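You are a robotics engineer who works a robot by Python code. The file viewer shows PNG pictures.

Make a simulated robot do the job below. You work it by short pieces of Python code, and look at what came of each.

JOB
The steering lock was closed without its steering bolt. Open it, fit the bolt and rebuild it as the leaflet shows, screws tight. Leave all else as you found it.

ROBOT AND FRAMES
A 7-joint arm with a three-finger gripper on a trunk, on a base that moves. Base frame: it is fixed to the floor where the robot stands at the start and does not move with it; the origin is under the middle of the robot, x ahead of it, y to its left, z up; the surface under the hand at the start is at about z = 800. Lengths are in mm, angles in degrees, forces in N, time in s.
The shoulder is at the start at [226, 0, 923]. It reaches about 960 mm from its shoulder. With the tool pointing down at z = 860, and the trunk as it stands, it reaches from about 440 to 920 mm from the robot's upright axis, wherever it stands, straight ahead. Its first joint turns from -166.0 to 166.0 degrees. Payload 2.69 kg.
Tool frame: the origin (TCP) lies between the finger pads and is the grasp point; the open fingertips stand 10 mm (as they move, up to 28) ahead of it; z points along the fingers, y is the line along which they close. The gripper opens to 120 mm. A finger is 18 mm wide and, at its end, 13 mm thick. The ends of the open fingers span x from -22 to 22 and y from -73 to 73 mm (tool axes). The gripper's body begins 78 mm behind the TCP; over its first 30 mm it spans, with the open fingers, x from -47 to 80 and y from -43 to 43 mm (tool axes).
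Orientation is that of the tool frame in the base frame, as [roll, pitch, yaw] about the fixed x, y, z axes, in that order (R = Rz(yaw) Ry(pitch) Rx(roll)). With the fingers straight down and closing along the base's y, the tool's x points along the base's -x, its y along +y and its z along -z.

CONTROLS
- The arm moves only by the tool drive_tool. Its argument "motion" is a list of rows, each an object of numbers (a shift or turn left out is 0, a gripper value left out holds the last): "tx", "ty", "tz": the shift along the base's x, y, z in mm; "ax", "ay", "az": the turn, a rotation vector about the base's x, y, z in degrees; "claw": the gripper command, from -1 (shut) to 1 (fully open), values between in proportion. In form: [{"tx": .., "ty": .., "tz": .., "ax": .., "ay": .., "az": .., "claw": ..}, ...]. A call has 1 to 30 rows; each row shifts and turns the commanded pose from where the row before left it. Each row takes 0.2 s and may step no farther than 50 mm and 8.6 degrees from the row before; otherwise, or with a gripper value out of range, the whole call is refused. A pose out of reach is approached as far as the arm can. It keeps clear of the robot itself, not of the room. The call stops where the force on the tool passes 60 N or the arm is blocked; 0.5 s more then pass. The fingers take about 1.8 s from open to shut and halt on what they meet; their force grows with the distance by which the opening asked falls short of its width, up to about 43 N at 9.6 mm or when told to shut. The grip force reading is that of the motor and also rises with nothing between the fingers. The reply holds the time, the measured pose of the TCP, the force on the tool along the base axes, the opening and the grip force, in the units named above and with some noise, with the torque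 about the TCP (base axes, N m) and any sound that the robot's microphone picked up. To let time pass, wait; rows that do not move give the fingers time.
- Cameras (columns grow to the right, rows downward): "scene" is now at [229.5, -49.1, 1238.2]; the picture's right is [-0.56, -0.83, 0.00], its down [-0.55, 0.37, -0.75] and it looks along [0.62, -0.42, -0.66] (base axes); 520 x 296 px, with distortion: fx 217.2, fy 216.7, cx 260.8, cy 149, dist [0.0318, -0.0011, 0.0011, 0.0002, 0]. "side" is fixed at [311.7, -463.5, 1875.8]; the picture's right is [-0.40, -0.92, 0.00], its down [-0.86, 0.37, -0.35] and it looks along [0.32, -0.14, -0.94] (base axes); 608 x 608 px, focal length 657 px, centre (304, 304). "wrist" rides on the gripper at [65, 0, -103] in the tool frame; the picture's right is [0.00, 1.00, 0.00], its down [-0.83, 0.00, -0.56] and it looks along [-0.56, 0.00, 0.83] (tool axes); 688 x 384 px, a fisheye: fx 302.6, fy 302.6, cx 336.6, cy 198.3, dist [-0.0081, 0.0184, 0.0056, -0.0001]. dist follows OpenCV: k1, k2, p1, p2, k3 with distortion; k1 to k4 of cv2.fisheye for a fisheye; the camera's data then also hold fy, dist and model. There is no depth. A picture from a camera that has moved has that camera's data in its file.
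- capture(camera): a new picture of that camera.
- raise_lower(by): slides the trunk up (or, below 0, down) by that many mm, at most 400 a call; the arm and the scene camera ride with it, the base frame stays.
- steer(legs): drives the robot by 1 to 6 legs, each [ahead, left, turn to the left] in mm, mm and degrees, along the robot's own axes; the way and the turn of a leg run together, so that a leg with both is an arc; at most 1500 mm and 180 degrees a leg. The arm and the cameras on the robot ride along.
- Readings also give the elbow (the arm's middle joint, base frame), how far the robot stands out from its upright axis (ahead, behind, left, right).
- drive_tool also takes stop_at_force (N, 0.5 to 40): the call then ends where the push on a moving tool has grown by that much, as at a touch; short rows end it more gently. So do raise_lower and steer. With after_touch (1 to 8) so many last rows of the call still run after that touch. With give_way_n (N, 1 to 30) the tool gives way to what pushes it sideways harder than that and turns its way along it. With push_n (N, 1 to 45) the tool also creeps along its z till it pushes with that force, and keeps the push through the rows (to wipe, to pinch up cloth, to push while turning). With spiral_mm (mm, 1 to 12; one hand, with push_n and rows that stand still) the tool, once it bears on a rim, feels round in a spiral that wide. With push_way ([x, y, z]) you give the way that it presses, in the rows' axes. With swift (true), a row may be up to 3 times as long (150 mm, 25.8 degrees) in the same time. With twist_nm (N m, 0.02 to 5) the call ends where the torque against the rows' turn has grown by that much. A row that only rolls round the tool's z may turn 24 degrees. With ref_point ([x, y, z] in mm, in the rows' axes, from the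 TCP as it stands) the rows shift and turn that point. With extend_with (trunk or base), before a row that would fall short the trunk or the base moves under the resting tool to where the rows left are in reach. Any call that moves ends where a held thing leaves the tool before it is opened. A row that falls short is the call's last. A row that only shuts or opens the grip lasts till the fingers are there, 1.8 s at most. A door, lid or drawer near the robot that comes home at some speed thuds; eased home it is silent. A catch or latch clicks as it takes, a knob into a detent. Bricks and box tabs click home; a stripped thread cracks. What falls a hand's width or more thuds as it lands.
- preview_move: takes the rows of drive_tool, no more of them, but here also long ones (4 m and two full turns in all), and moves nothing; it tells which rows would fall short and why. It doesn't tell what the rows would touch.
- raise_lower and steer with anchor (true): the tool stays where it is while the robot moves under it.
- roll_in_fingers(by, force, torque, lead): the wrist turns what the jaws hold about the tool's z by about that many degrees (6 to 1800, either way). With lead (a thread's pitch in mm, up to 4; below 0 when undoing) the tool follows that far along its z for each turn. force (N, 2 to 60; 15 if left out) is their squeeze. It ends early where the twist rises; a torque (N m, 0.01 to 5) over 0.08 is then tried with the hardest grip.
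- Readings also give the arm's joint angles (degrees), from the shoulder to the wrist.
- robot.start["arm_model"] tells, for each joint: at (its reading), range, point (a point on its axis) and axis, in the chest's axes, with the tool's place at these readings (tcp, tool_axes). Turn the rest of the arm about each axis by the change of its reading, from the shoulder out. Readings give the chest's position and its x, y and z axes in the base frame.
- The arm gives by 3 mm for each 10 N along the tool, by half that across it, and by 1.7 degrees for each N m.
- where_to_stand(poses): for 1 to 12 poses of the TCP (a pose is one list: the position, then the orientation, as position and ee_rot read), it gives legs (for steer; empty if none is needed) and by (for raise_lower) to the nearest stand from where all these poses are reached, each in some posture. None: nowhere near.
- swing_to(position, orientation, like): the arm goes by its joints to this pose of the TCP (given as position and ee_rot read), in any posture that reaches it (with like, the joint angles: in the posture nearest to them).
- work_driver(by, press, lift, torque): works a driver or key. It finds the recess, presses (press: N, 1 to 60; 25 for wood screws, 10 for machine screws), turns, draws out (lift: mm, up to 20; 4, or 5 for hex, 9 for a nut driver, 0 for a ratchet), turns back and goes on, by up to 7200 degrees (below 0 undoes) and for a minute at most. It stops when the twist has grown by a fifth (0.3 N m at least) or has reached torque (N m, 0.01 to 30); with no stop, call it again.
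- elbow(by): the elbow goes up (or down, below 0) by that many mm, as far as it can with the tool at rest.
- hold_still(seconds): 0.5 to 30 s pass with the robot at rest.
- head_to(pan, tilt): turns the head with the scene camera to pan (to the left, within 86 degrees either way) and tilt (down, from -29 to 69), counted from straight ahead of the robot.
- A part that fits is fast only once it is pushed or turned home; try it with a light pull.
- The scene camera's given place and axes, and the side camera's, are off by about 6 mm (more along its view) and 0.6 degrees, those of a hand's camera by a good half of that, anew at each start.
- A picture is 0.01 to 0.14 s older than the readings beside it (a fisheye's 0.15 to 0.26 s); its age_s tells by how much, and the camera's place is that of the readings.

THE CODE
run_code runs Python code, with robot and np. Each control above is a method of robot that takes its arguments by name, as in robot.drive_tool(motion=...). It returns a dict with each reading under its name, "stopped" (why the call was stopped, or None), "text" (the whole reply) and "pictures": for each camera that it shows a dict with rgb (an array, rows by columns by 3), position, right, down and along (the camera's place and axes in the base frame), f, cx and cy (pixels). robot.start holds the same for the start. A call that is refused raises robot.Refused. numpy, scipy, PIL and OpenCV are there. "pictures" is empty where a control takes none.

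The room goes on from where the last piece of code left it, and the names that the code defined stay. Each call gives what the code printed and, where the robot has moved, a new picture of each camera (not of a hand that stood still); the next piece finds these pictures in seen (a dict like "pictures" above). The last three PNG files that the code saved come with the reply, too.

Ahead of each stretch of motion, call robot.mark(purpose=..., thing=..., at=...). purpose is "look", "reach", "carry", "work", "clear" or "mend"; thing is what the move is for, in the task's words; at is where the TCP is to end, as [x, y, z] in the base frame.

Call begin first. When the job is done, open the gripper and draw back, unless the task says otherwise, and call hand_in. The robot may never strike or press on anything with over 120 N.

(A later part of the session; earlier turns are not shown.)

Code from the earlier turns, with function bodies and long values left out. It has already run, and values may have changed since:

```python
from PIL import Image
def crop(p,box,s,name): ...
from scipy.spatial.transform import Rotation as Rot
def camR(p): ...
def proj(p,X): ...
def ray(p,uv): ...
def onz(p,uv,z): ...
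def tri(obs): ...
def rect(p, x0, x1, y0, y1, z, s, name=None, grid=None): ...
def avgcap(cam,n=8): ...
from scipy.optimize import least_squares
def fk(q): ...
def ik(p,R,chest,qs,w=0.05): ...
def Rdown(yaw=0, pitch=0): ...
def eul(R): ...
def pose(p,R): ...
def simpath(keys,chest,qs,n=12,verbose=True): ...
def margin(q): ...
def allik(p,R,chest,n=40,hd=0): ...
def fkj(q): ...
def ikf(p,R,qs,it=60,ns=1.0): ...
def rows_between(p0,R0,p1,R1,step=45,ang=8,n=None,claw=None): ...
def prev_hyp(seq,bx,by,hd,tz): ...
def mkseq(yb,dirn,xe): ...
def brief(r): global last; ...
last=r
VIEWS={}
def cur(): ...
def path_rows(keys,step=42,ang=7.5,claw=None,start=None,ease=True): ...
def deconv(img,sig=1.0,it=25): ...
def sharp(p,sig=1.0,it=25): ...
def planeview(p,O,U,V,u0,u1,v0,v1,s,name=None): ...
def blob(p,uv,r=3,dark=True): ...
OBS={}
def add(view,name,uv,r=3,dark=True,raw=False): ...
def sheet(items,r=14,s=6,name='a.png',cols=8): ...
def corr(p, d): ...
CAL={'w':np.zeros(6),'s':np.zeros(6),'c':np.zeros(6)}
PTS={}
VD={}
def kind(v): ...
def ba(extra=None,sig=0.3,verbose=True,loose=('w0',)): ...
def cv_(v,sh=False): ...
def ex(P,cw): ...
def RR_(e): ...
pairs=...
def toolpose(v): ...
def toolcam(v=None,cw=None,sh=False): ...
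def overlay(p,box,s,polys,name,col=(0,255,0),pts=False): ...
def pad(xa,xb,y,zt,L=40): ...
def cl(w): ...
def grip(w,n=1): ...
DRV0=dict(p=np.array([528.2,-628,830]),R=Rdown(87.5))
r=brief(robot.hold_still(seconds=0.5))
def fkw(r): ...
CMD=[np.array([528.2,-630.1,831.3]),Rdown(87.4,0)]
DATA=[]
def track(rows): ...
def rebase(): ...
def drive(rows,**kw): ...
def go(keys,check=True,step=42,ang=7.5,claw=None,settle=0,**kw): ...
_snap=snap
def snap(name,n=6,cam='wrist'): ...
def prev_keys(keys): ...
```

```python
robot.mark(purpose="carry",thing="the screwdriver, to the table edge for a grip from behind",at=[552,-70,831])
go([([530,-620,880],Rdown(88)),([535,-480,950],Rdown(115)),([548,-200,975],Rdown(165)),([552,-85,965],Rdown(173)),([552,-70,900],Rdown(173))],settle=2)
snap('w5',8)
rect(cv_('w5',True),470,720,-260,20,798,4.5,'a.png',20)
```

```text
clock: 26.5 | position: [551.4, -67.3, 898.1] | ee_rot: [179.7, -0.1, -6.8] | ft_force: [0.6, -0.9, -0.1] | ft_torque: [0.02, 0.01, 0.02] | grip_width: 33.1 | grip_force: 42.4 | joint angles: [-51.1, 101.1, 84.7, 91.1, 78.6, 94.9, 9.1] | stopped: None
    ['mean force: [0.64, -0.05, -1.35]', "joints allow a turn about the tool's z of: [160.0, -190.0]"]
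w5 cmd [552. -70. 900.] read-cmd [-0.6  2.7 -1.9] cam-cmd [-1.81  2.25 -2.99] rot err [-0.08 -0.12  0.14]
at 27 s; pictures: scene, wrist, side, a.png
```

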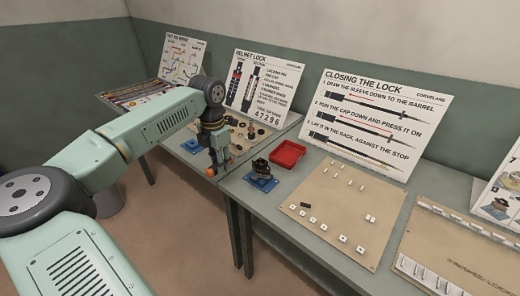

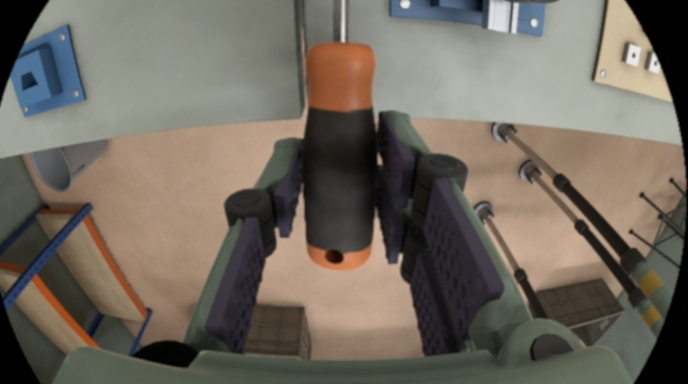

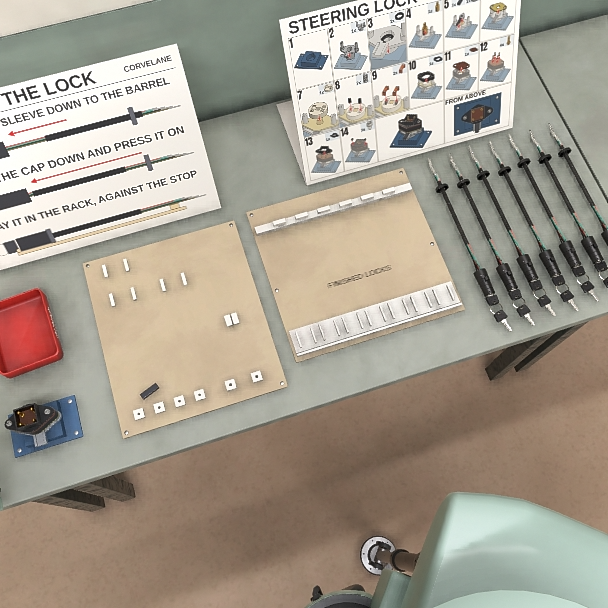

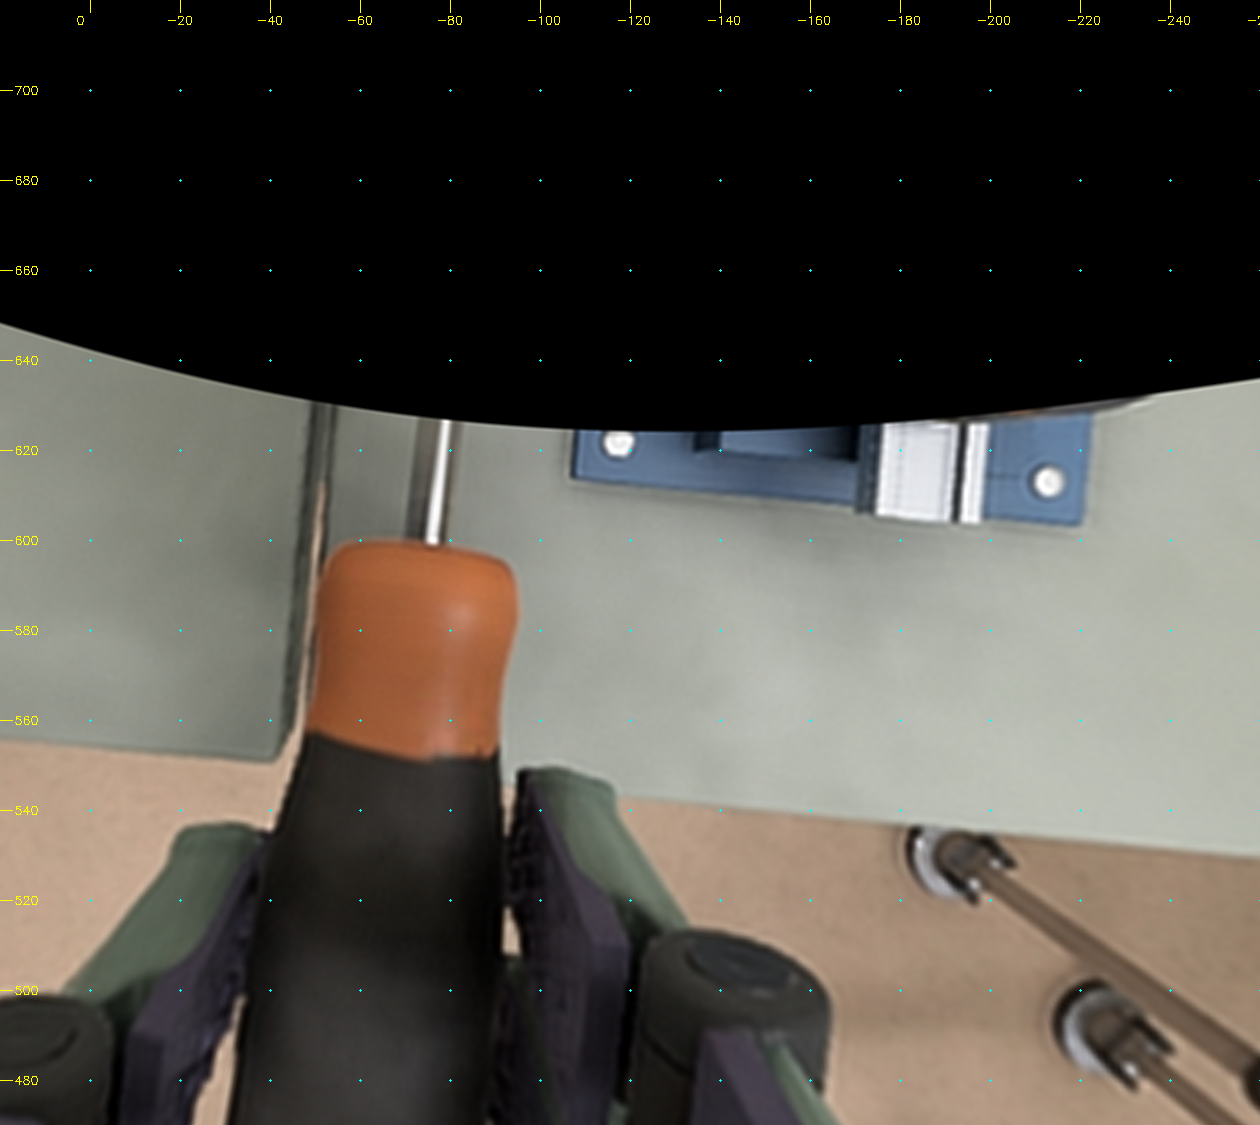

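```python
go([([557.5,-76,842],Rdown(173))],step=25)
go([([557.5,-76,826],Rdown(173))],step=4,stop_at_force=2.5)
snap('w6',6)
rect(cv_('w6',True),470,660,-180,20,798,5,'a.png',20)
```

```text
clock: 27.5 | position: [558.4, -76.8, 840.9] | ee_rot: [179.7, 0.0, -6.8] | ft_force: [0.4, 0.0, -0.7] | ft_torque: [-0.02, 0.06, 0.02] | grip_width: 33.1 | grip_force: 43.4 | joint angles: [-50.7, 97.2, 89.0, 93.6, 82.5, 90.5, 7.1] | stopped: None
    ["joints allow a turn about the tool's z of: [160.0, -190.0]"]
clock: 29.0 | position: [557.1, -75.5, 829.5] | ee_rot: [179.7, -0.1, -6.8] | ft_force: [0.5, 0.6, 0.1] | ft_torque: [0.0, 0.02, 0.03] | grip_width: 33.1 | grip_force: 42.9 | joint angles: [-50.7, 96.5, 89.8, 93.8, 83.3, 89.7, 7.1] | stopped: stopped in row 5: the force on the tool changed by as much as was asked; the commanded pose now lies on the row's line, as far along as the tool got
    ["joints allow a turn about the tool's z of: [160.0, -190.0]", "stopped in row 5: the force on the tool changed by as much as was asked; the commanded pose now lies on the row's line, as far along as the tool got"]
w6 cmd [557.1 -75.5 829.5] read-cmd [0. 0. 0.] cam-cmd [-0.82 -1.64  0.6 ] rot err [ 0.1  -0.05 -0.01]
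at 29 s; pictures: scene, wrist, side, a.png
```

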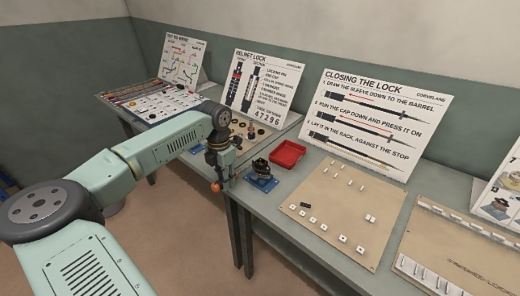

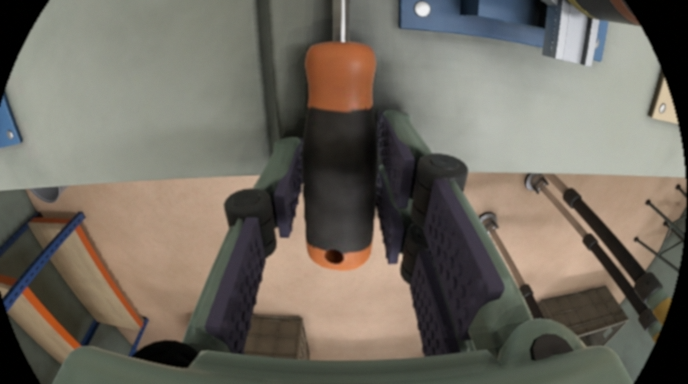

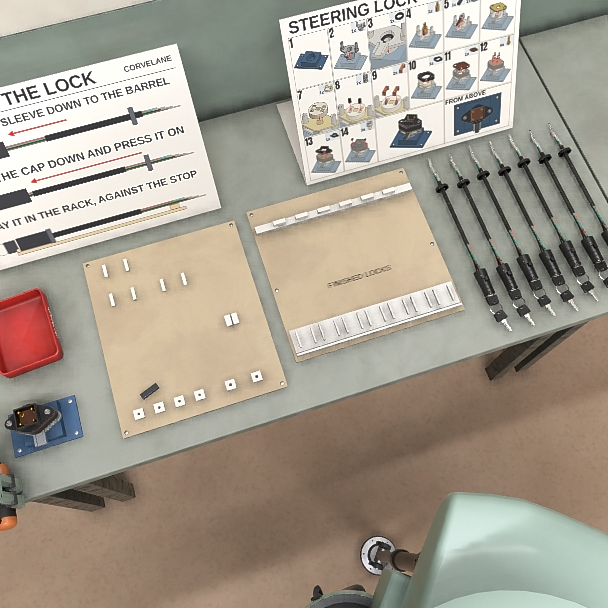

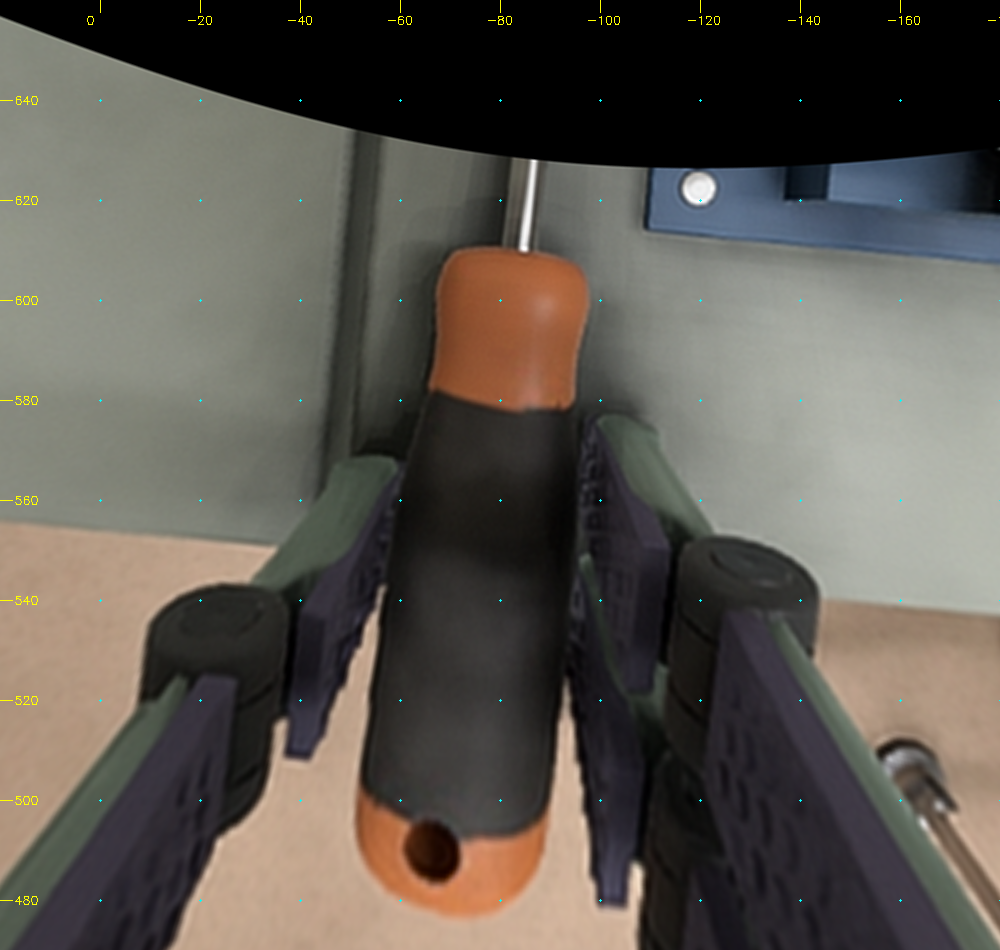

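```python
PARK=dict(top=(CMD[0].copy(),CMD[1].copy()))
robot.mark(purpose="clear",thing="the screwdriver",at=[557,-76,830])
drive([dict(claw=cl(34)),dict(claw=cl(41)),dict(tx=0),dict(tx=0)])
snap('w7',4)
```

```text
clock: 29.9 | position: [557.1, -75.5, 829.4] | ee_rot: [179.7, -0.1, -6.8] | ft_force: [0.1, -0.2, 0.7] | ft_torque: [0.01, 0.0, 0.0] | grip_width: 41.2 | grip_force: 0.1 | joint angles: [-50.7, 96.5, 89.8, 93.8, 83.3, 89.7, 7.1] | stopped: None
    ['mean force: [0.16, -0.13, -0.15]', "joints allow a turn about the tool's z of: [160.0, -190.0]"]
w7 cmd [557.1 -75.5 829.5] read-cmd [ 0.   0.  -0.1] cam-cmd [-0.85 -1.65  0.62] rot err [ 0.09 -0.04 -0.01]
at 30 s; pictures: scene, wrist, side
```

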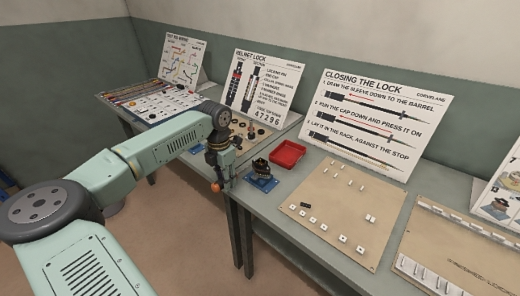

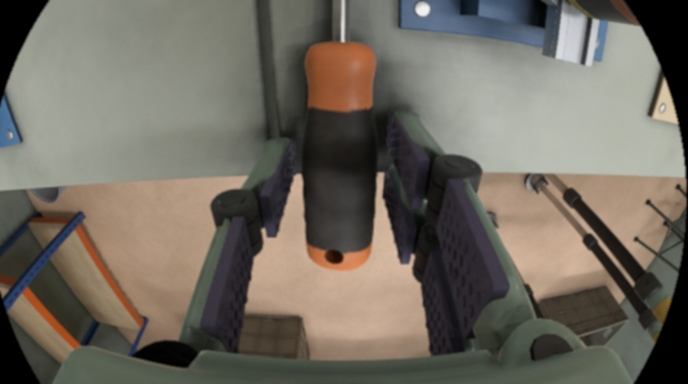

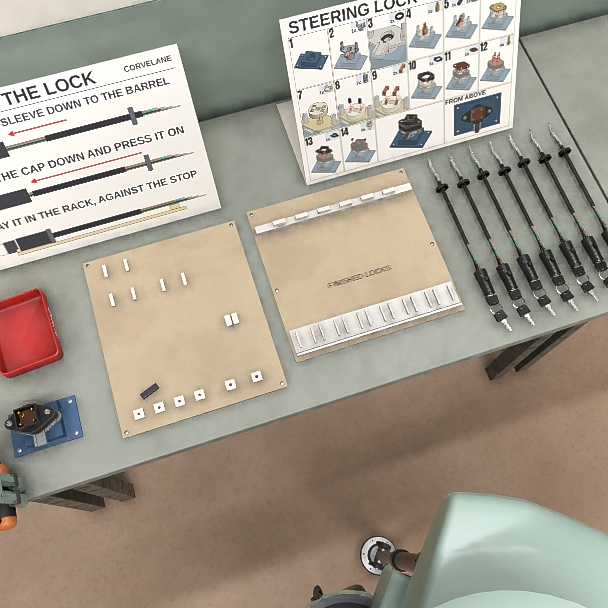

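```python
ud=np.array([np.cos(np.radians(-6.8)),np.sin(np.radians(-6.8)),0]); H0=np.array([557,-76,814.5]); YD=173.2
def alongd(s,dz=0): return H0+ud*s+[0,0,dz]
robot.mark(purpose="reach",thing="the screwdriver's handle, from behind",at=[float(a) for a in alongd(-39)])
go([(alongd(-5,50),Rdown(YD,-5)),(alongd(-45,65),Rdown(YD,-40)),(alongd(-85,25),Rdown(YD,-80)),(alongd(-88,2),Rdown(YD,-90))],claw=cl(54),settle=2)
print(last['elbow'])
snap('w8',8)
crop(sharp(VIEWS['w8']),(200,0,560,300),3.6,'a.png')
```

```text
clock: 33.1 | position: [468.0, -65.4, 817.9] | ee_rot: [84.5, -89.9, 88.8] | ft_force: [0.8, 0.7, -0.2] | ft_torque: [-0.02, 0.0, 0.03] | grip_width: 54.1 | grip_force: 0.0 | joint angles: [-102.6, 34.3, 82.3, 107.8, 65.0, 60.5, 67.9] | stopped: None
    ['mean force: [-0.09, -0.27, -0.1]', "joints allow a turn about the tool's z of: [110.0, -330.0]"]
[36.7, -324.9, 729.2]
w8 cmd [469.62 -65.58 816.5 ] read-cmd [-1.62  0.18  1.4 ] cam-cmd [-1.32  0.19  1.78] rot err [-0.19  0.05  0.16]
at 33 s; pictures: scene, wrist, side, a.png
```

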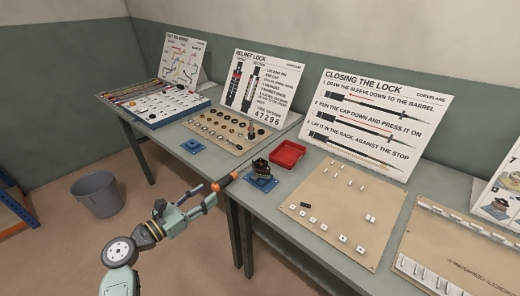

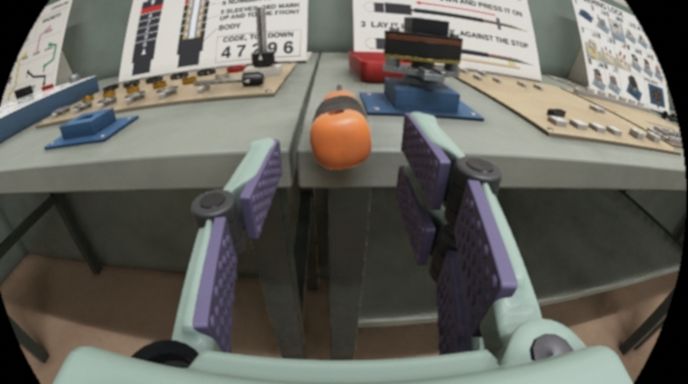

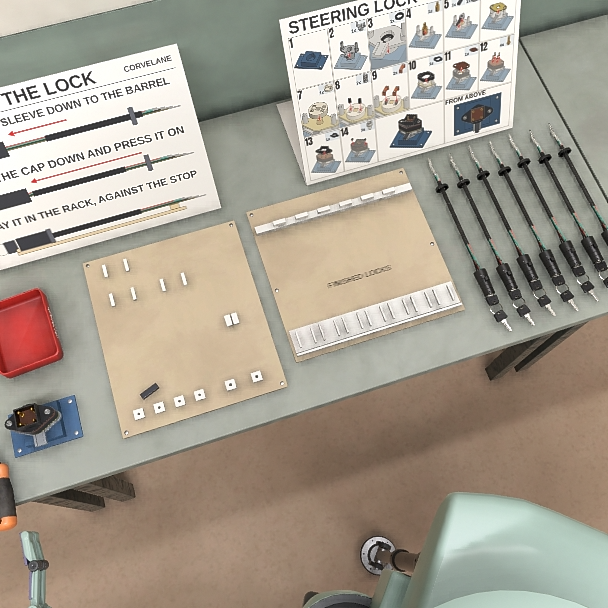

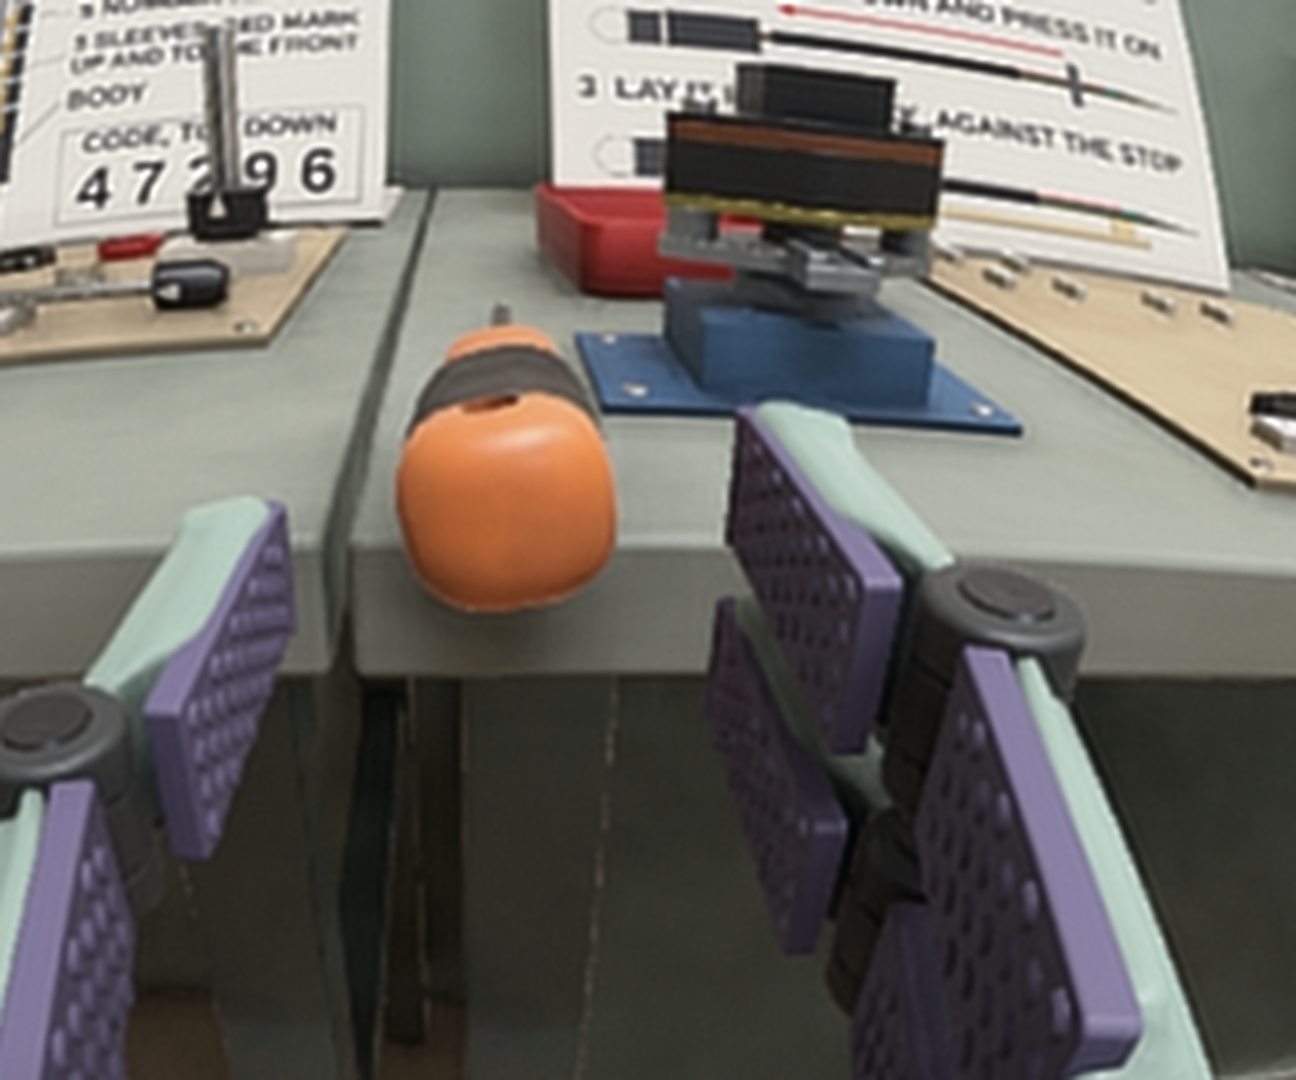

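```python
add('w5','f1',(534,23),4,False); add('w5','f2',(405,4),3.5,False); add('w5','h1',(633,55),2.5,True)
add('w6','f2',(422,9),7,False)
add('w8','f1',(473,113.3),2.5,False); add('w8','f2',(376,107.8),3,False); add('w8','f4',(369,94),2.2,False)
add('w3','h6',(268.5,319),3,True); add('w3','h5',(275.5,348.5),2.5,True)
add('w4','h6',(273,319.5),3,True); add('w4','h5',(279,349),2.5,True)
sheet([(k,v) for k,v in OBS.items() if k[0] in('w3','w4','w5','w6','w8')],name='a.png',cols=6)
# which pose source is better: compare w3 -> w4
for v in ('w3','w4'):
    p=cv_(v); print(v,onz(p,OBS[(v,'h6')],812.4),onz(p,OBS[(v,'h5')],812.4),[d[2]-d[3] for d in DATA if d[0]==v])
crop(sharp(VIEWS['w8']),(350,5,495,130),9,'b.png')
```

```text
w3 [ 577.92 -518.39  812.4 ] [ 581.77 -474.32  812.4 ] [array([ 2.5 , -0.94, -1.05])]
w4 [ 578.46 -518.88  812.4 ] [ 582.99 -475.08  812.4 ] [array([ 1.37,  0.4 , -0.49])]
at 33 s; pictures: a.png, b.png
```

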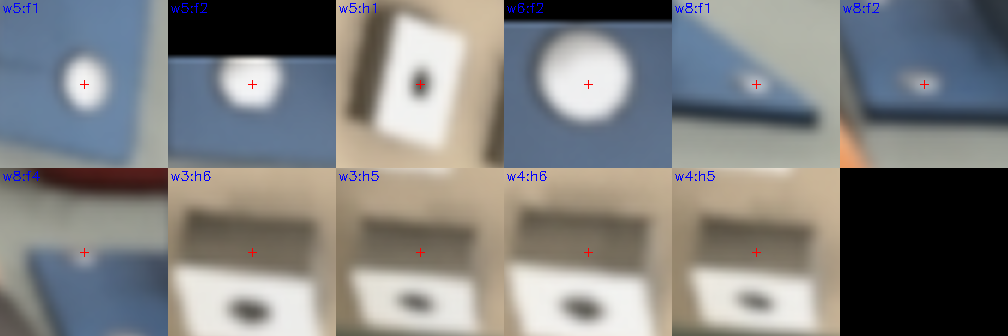

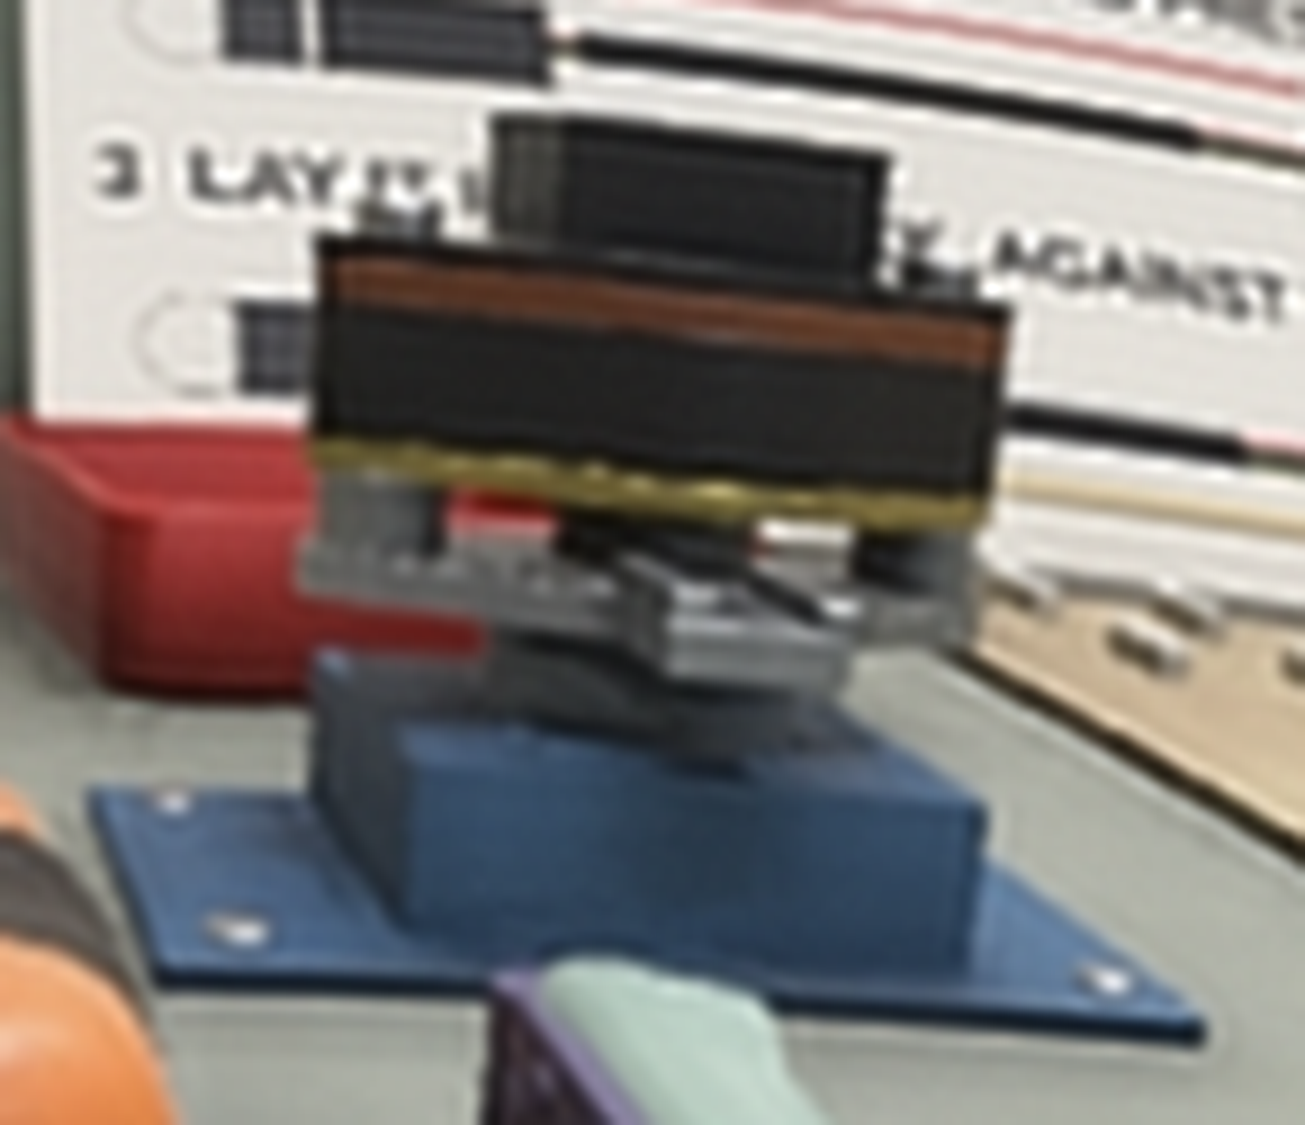

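```python
for v in ('w3','w4'):
    add(v,'h6',OBS[(v,'h6')]+[0,9.8],3,True); add(v,'h5',OBS[(v,'h5')]+[-.3,8.3],2.5,True)
del OBS[('w5','f2')]; OBS[('w6','f2')]=OBS[('w6','f2')]+[-0.5,-1.4]
OBS[('w8','f1')]+= [-0.4,-0.3]; OBS[('w8','f2')]+=[-0.4,-0.2]
OBS[('w0','sR')]=np.array([387.8,243.6]); OBS[('w0','sL')]=np.array([449.0,246.0])
OBS[('s2','sR')]=np.array([46.7,411.3]); OBS[('s2','sL')]=np.array([8.5,422.9])
READ={'w0':pairs[0][1],'w1':pairs[1][1],'w2':pairs[3][1]}
def readpos(v):
    if v in READ: return np.array(READ[v],float)
    return [d[2] for d in DATA if d[0]==v][-1]
VSIG={'w0':[4,4,4,.2,.2,.2],'w2':[1.3,1.3,1.3,.2,.2,.2]}
def ba(extra=None,sig=0.3,verbose=True):
    names=sorted({n for v,n in OBS if sum(1 for vv,nn in OBS if nn==n)>=2})
    vs=sorted({v for v,n in OBS if kind(v)=='w'})
    for n in names:
        if n not in PTS: PTS[n]=tri([(cv_(v),uv) for (v,nn),uv in OBS.items() if nn==n])[0]
    x0=np.r_[CAL['w'],CAL['s'],np.concatenate([VD.get(v,np.zeros(6)) for v in vs]),np.concatenate([PTS[n] for n in names])]
    byv={}
    for (v,n),uv in OBS.items():
        if n in names: byv.setdefault(v,[]).append((names.index(n),uv))
    mid={v:np.r_[camR(VIEWS[v])@(readpos(v)-toolpose(v)[0])*0.5,0,0,0] for v in vs}
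    def f(x,show=False):
        cw,cs=x[:6],x[6:12]; vd=x[12:12+6*len(vs)].reshape(-1,6); P=x[12+6*len(vs):].reshape(-1,3)
        res=[cw/[2,2,3.5,.3,.3,.3],cs/[4,4,8,.5,.5,.5]]
        for i,v in enumerate(vs): res.append((vd[i]-mid[v])/VSIG.get(v,[.7,.7,.7,.08,.08,.08]))
        for v,l in byv.items():
            p=corr(VIEWS[v],cw+vd[vs.index(v)]) if v in vs else corr(VIEWS[v],cs)
            e=proj(p,P[[i for i,_ in l]])-np.array([uv for _,uv in l]); res.append(e.ravel()/sig)
            if show:
                d=camR(VIEWS[v]).T@vd[vs.index(v)][:3] if v in vs else np.zeros(3)
                print(v,'rms',round(float(np.sqrt((e**2).mean())),2),{names[i]:np.round(ee,1).tolist() for (i,_),ee in zip(l,e) if np.abs(ee).max()>0.6},'true-cam',d,'read-cam',(readpos(v)-toolpose(v)[0]) if v in vs else '')
        if extra: res.append(np.array(extra(dict(zip(names,P)),cw)))
        return np.concatenate(res)
    r=least_squares(f,x0,loss='soft_l1'); x=r.x
    CAL['w'],CAL['s']=x[:6],x[6:12]
    for i,v in enumerate(vs): VD[v]=x[12+6*i:18+6*i]
    for n,X in zip(names,x[12+6*len(vs):].reshape(-1,3)): PTS[n]=X
    sd=np.sqrt(np.diag(np.linalg.inv(r.jac.T@r.jac)))
    if verbose:
        f(x,True); print('wrist',CAL['w'],'sd',sd[:6]); print('side',CAL['s'])
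        for i,n in enumerate(names): print(n,PTS[n],'sd',sd[12+6*len(vs)+3*i:][:3])
ba(ex)
# hanging hole of the handle as a mark
h7=blob(VIEWS['w7'],(334.5,256.5),7,True); print(h7,tri([(cv_('w7'),h7),(cv_('w8'),(335.8,111.3))]))
crop(sharp(VIEWS['w8']),(290,70,390,200),8,'a.png')
```

```text
w0 rms 0.1 {} true-cam [ 0.75 -0.48 -0.03] read-cam [-0.66 -0.81 -0.34]
w1 rms 0.12 {} true-cam [-0.09 -0.1   0.24] read-cam [0.11 0.27 0.51]
w2 rms 0.06 {} true-cam [1.02 1.03 0.62] read-cam [-0.08  0.75 -0.65]
s0 rms 0.08 {} true-cam [0. 0. 0.] read-cam 
s2 rms 0.16 {} true-cam [0. 0. 0.] read-cam 
w5 rms 0.2 {} true-cam [ 0.95 -0.26  0.71] read-cam [1.21 0.45 1.09]
w6 rms 0.03 {} true-cam [ 0.1   1.24 -0.42] read-cam [ 0.82  1.64 -0.6 ]
w8 rms 0.16 {} true-cam [ 0.15  0.12 -0.43] read-cam [-0.3  -0.01 -0.38]
w3 rms 0.07 {} true-cam [ 1.14 -0.44 -0.51] read-cam [ 2.5  -0.94 -1.05]
w4 rms 0.03 {} true-cam [ 0.43  0.26 -0.3 ] read-cam [ 1.37  0.4  -0.49]
wrist [-0.59  1.22  6.13  0.23 -0.28 -0.08] sd [1.21 1.1  1.26 0.17 0.18 0.11]
side [ 6.44  1.22 -2.49 -0.25  0.4  -0.16]
f1 [ 611.38 -207.36  804.05] sd [0.81 0.86 0.8 ]
f2 [ 619.91 -115.52  804.04] sd [0.95 0.95 0.8 ]
f3 [ 665.36 -212.27  804.06] sd [1.   0.95 0.8 ]
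h1 [ 599.24 -310.21  811.22] sd [0.78 0.82 0.94]
h2 [ 596.2  -344.07  811.22] sd [0.77 0.85 0.94]
h3 [ 593.08 -378.1   811.22] sd [0.79 0.86 0.94]
h4 [ 589.82 -412.03  811.22] sd [0.8  0.85 0.94]
h5 [ 584.93 -464.68  813.78] sd [0.8  0.93 1.13]
h6 [ 580.7  -509.54  813.77] sd [0.85 0.93 1.14]
sL [ 645.59 -134.41  875.54] sd [1.11 1.11 1.18]
sR [ 640.37 -192.89  875.57] sd [0.97 0.98 1.17]
[336.26 255.68] (array([522.43, -70.31, 831.54]), [array([-2.5,  0. ]), array([2.1, 0. ])])
at 33 s; pictures: a.png
```

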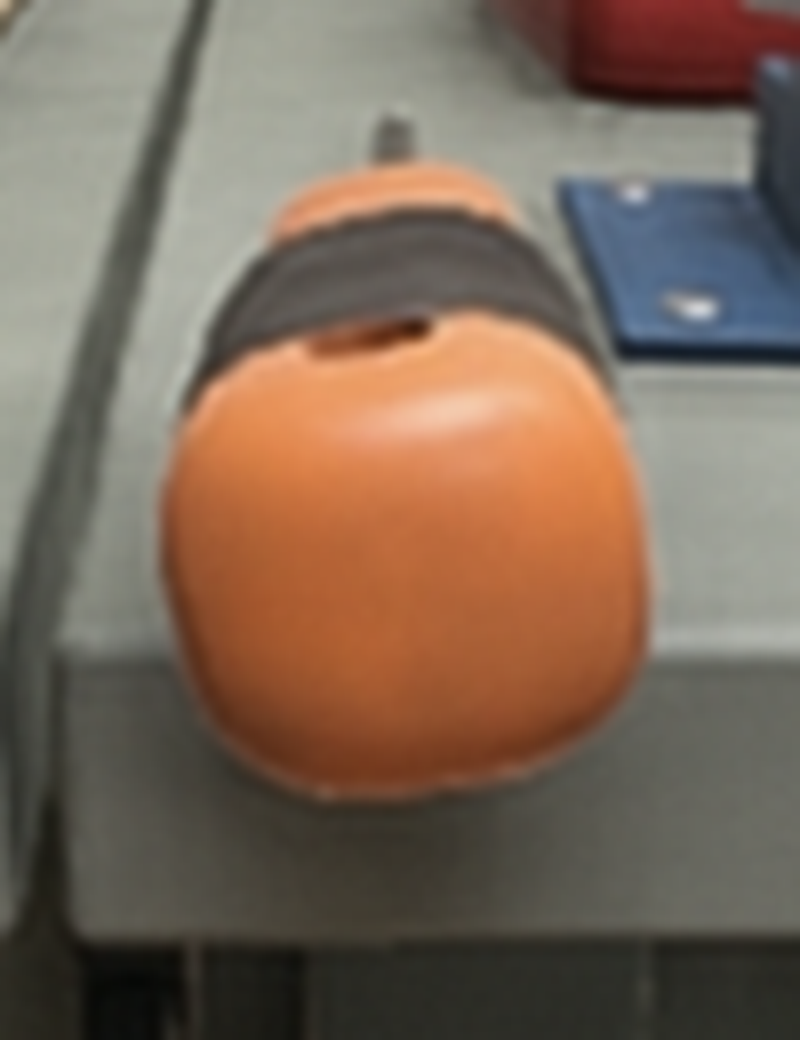

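```python
p=cv_('w8',True)
def circ(c,ax,r,n=40):
    ax=np.array(ax,float); e1=np.cross(ax,[0.3,0.2,1.0] if abs(ax[2])<0.9 else [1,0,0]); e1/=np.linalg.norm(e1); e2=np.cross(ax,e1)
    t=np.linspace(0,2*np.pi,n+1)[:,None]; return np.array(c)+r*(np.cos(t)*e1+np.sin(t)*e2)
H0=np.array([557.3,-75.7,816])
pl=[circ(alongd(s),ud,r) for s,r in((-36,16.3),(0,16.5),(32,13),(54,13),(152,3))]
ev=np.array([np.sin(np.radians(5.3)),np.cos(np.radians(5.3)),0])
pl.append([np.array([547.3,-72,800])+ev*t for t in np.linspace(-80,30,12)])
a=overlay(p,(290,70,400,200),7,pl,None)
b=overlay(cv_('w7',True),(270,10,410,290),3.25,pl,None)
Image.fromarray(np.hstack([a[:910],b[:910]])).save('a.png')
# fingertip reach from the pictures
for v,uvs in (('w8',[(282.0,173.5,-9,-1),(279.5,141,9,-1),(404.3,114.5,22,1),(401.7,149,4,1),(399.5,167,-4,1),(396,197,-22,1)]),):
    tc=toolcam(v)
    for u,vv,x,sg in uvs:
        d=ray(tc,(u,vv)); o=tc['position']; X=o+d*(x-o[0])/d[0]; print(v,x,X)
```

```text
w8 -9 [ -9.   -27.99  27.97]
w8 9 [  9.   -27.23  25.53]
w8 22 [22.   27.31 25.12]
w8 4 [ 4.   28.54 28.64]
w8 -4 [-4.   27.79 25.77]
w8 -22 [-22.    28.32  27.56]
at 33 s; pictures: a.png
```

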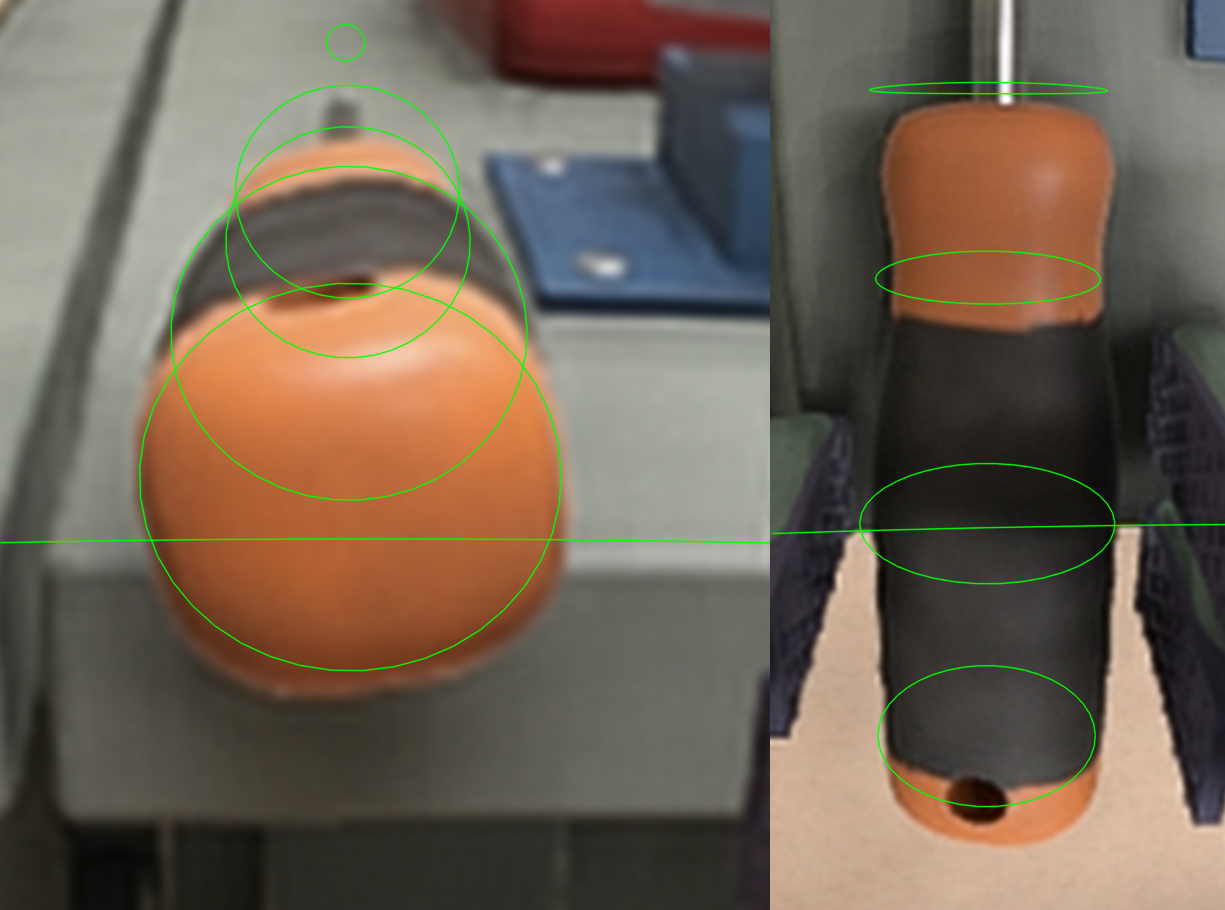

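```python
RB=Rdown(YD,-85.5); zb=RB[:,2]
A0=np.array([557.3,-75.7,0])+ud*(-38.0)+[0,0,816.6]
offs=np.array([-1.0,0.2,1.0])
go([(A0-zb*28-offs,RB),(A0-zb*12-offs,RB)],step=14,claw=cl(46))
go([(A0-offs,RB)],step=5,stop_at_force=3,settle=2)
snap('w9',6)
tc=toolcam('w9',sh=True)
overlay(tc,(240,50,460,300),4.5,[circ([0,0,s],[0,0,1],r) for s,r in((2,16.3),(38,16.5),(70,13),(90,13),(190,3))],'a.png');
```

```text
clock: 34.2 | position: [507.5, -68.0, 817.3] | ee_rot: [-178.1, -85.2, -8.3] | ft_force: [0.4, 0.1, 0.5] | ft_torque: [0.03, 0.01, 0.02] | grip_width: 46.0 | grip_force: 0.0 | joint angles: [-96.4, 38.1, 82.4, 109.0, 70.5, 54.7, 62.2] | stopped: None
    ["joints allow a turn about the tool's z of: [110.0, -330.0]"]
clock: 35.3 | position: [519.5, -71.2, 816.4] | ee_rot: [-177.8, -85.3, -8.7] | ft_force: [-1.7, 0.0, -1.0] | ft_torque: [0.06, 0.05, -0.04] | grip_width: 46.0 | grip_force: 0.4 | joint angles: [-94.9, 38.0, 82.6, 108.9, 71.4, 53.3, 61.8] | stopped: None
    ['mean force: [-1.49, 0.11, -0.71]', "joints allow a turn about the tool's z of: [110.0, -330.0]"]
w9 cmd [520.57 -71.4  815.6 ] read-cmd [-1.07  0.2   0.8 ] cam-cmd [-1.54  0.55 -0.48] rot err [0.19 0.23 0.43]
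at 35 s; pictures: scene, wrist, side, a.png
```

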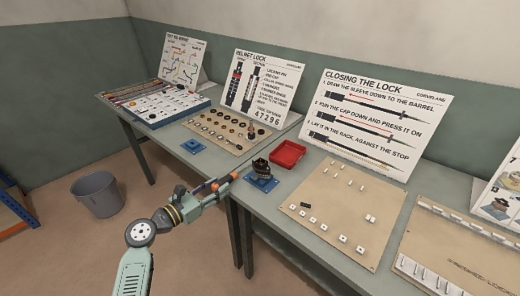

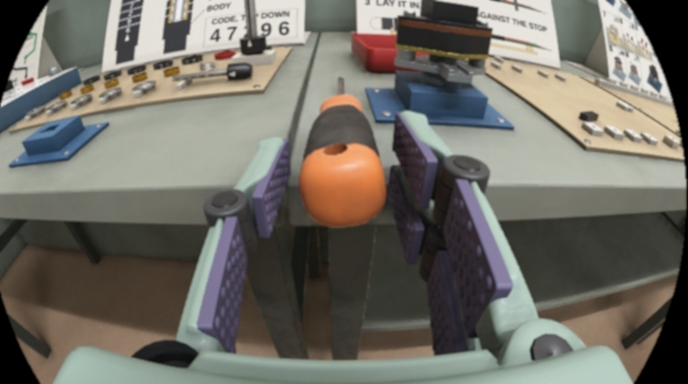

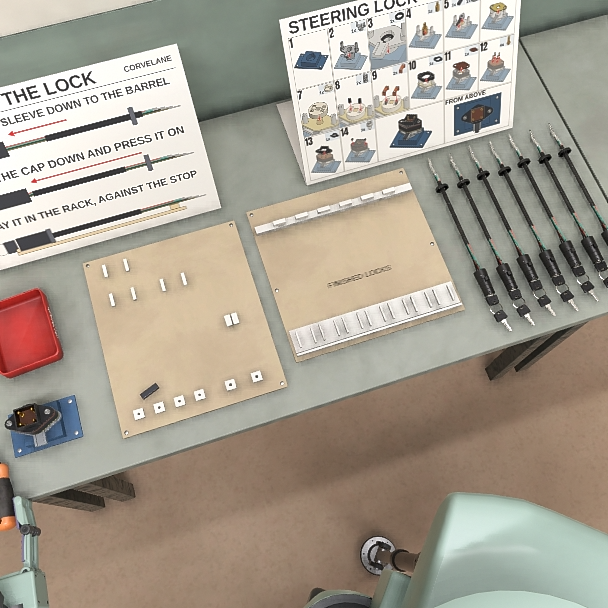

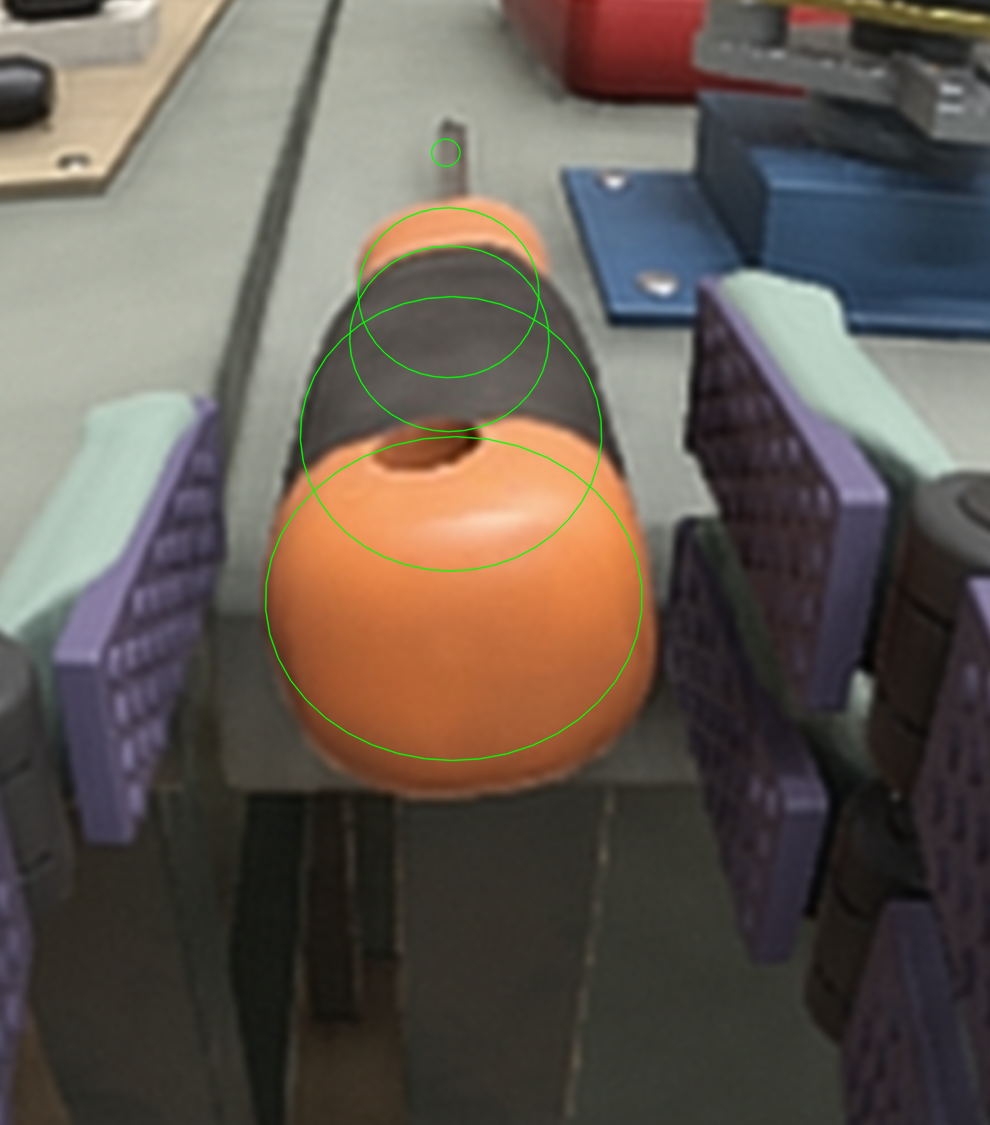

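```python
RB=Rdown(YD-0.5,-86.7)
rows=rows_between(CMD[0],CMD[1],CMD[0]-zb*1.6+[0,-0.5,0.4],RB,n=1,claw=cl(40))+[dict(claw=-1.0),dict(tx=0.),dict(tx=0.)]
drive(rows)
snap('w10',6); PARK['behind']=(CMD[0].copy(),CMD[1].copy()); PARK['behind_read']=cur()
tc=toolcam('w10',sh=True)
overlay(tc,(240,50,460,300),4.5,[circ([0,0,s],[0,0,1],r) for s,r in((2,16.3),(38,16.5),(70,13),(90,13),(190,3))],'a.png');
```

```text
clock: 36.8 | position: [518.0, -72.2, 816.4] | ee_rot: [-178.6, -86.5, -8.2] | ft_force: [-0.2, -1.0, 0.9] | ft_torque: [-0.01, 0.0, 0.01] | grip_width: 33.3 | grip_force: 42.4 | joint angles: [-95.0, 37.1, 82.2, 108.4, 70.1, 54.0, 63.3] | stopped: None
    ['mean force: [0.7, -0.17, 0.67]', "joints allow a turn about the tool's z of: [110.0, -330.0]"]
w10 cmd [518.98 -71.71 816.13] read-cmd [-0.98 -0.49  0.27] cam-cmd [-1.64 -0.39  0.71] rot err [0.19 0.13 0.42]
at 37 s; pictures: scene, wrist, side, a.png
```

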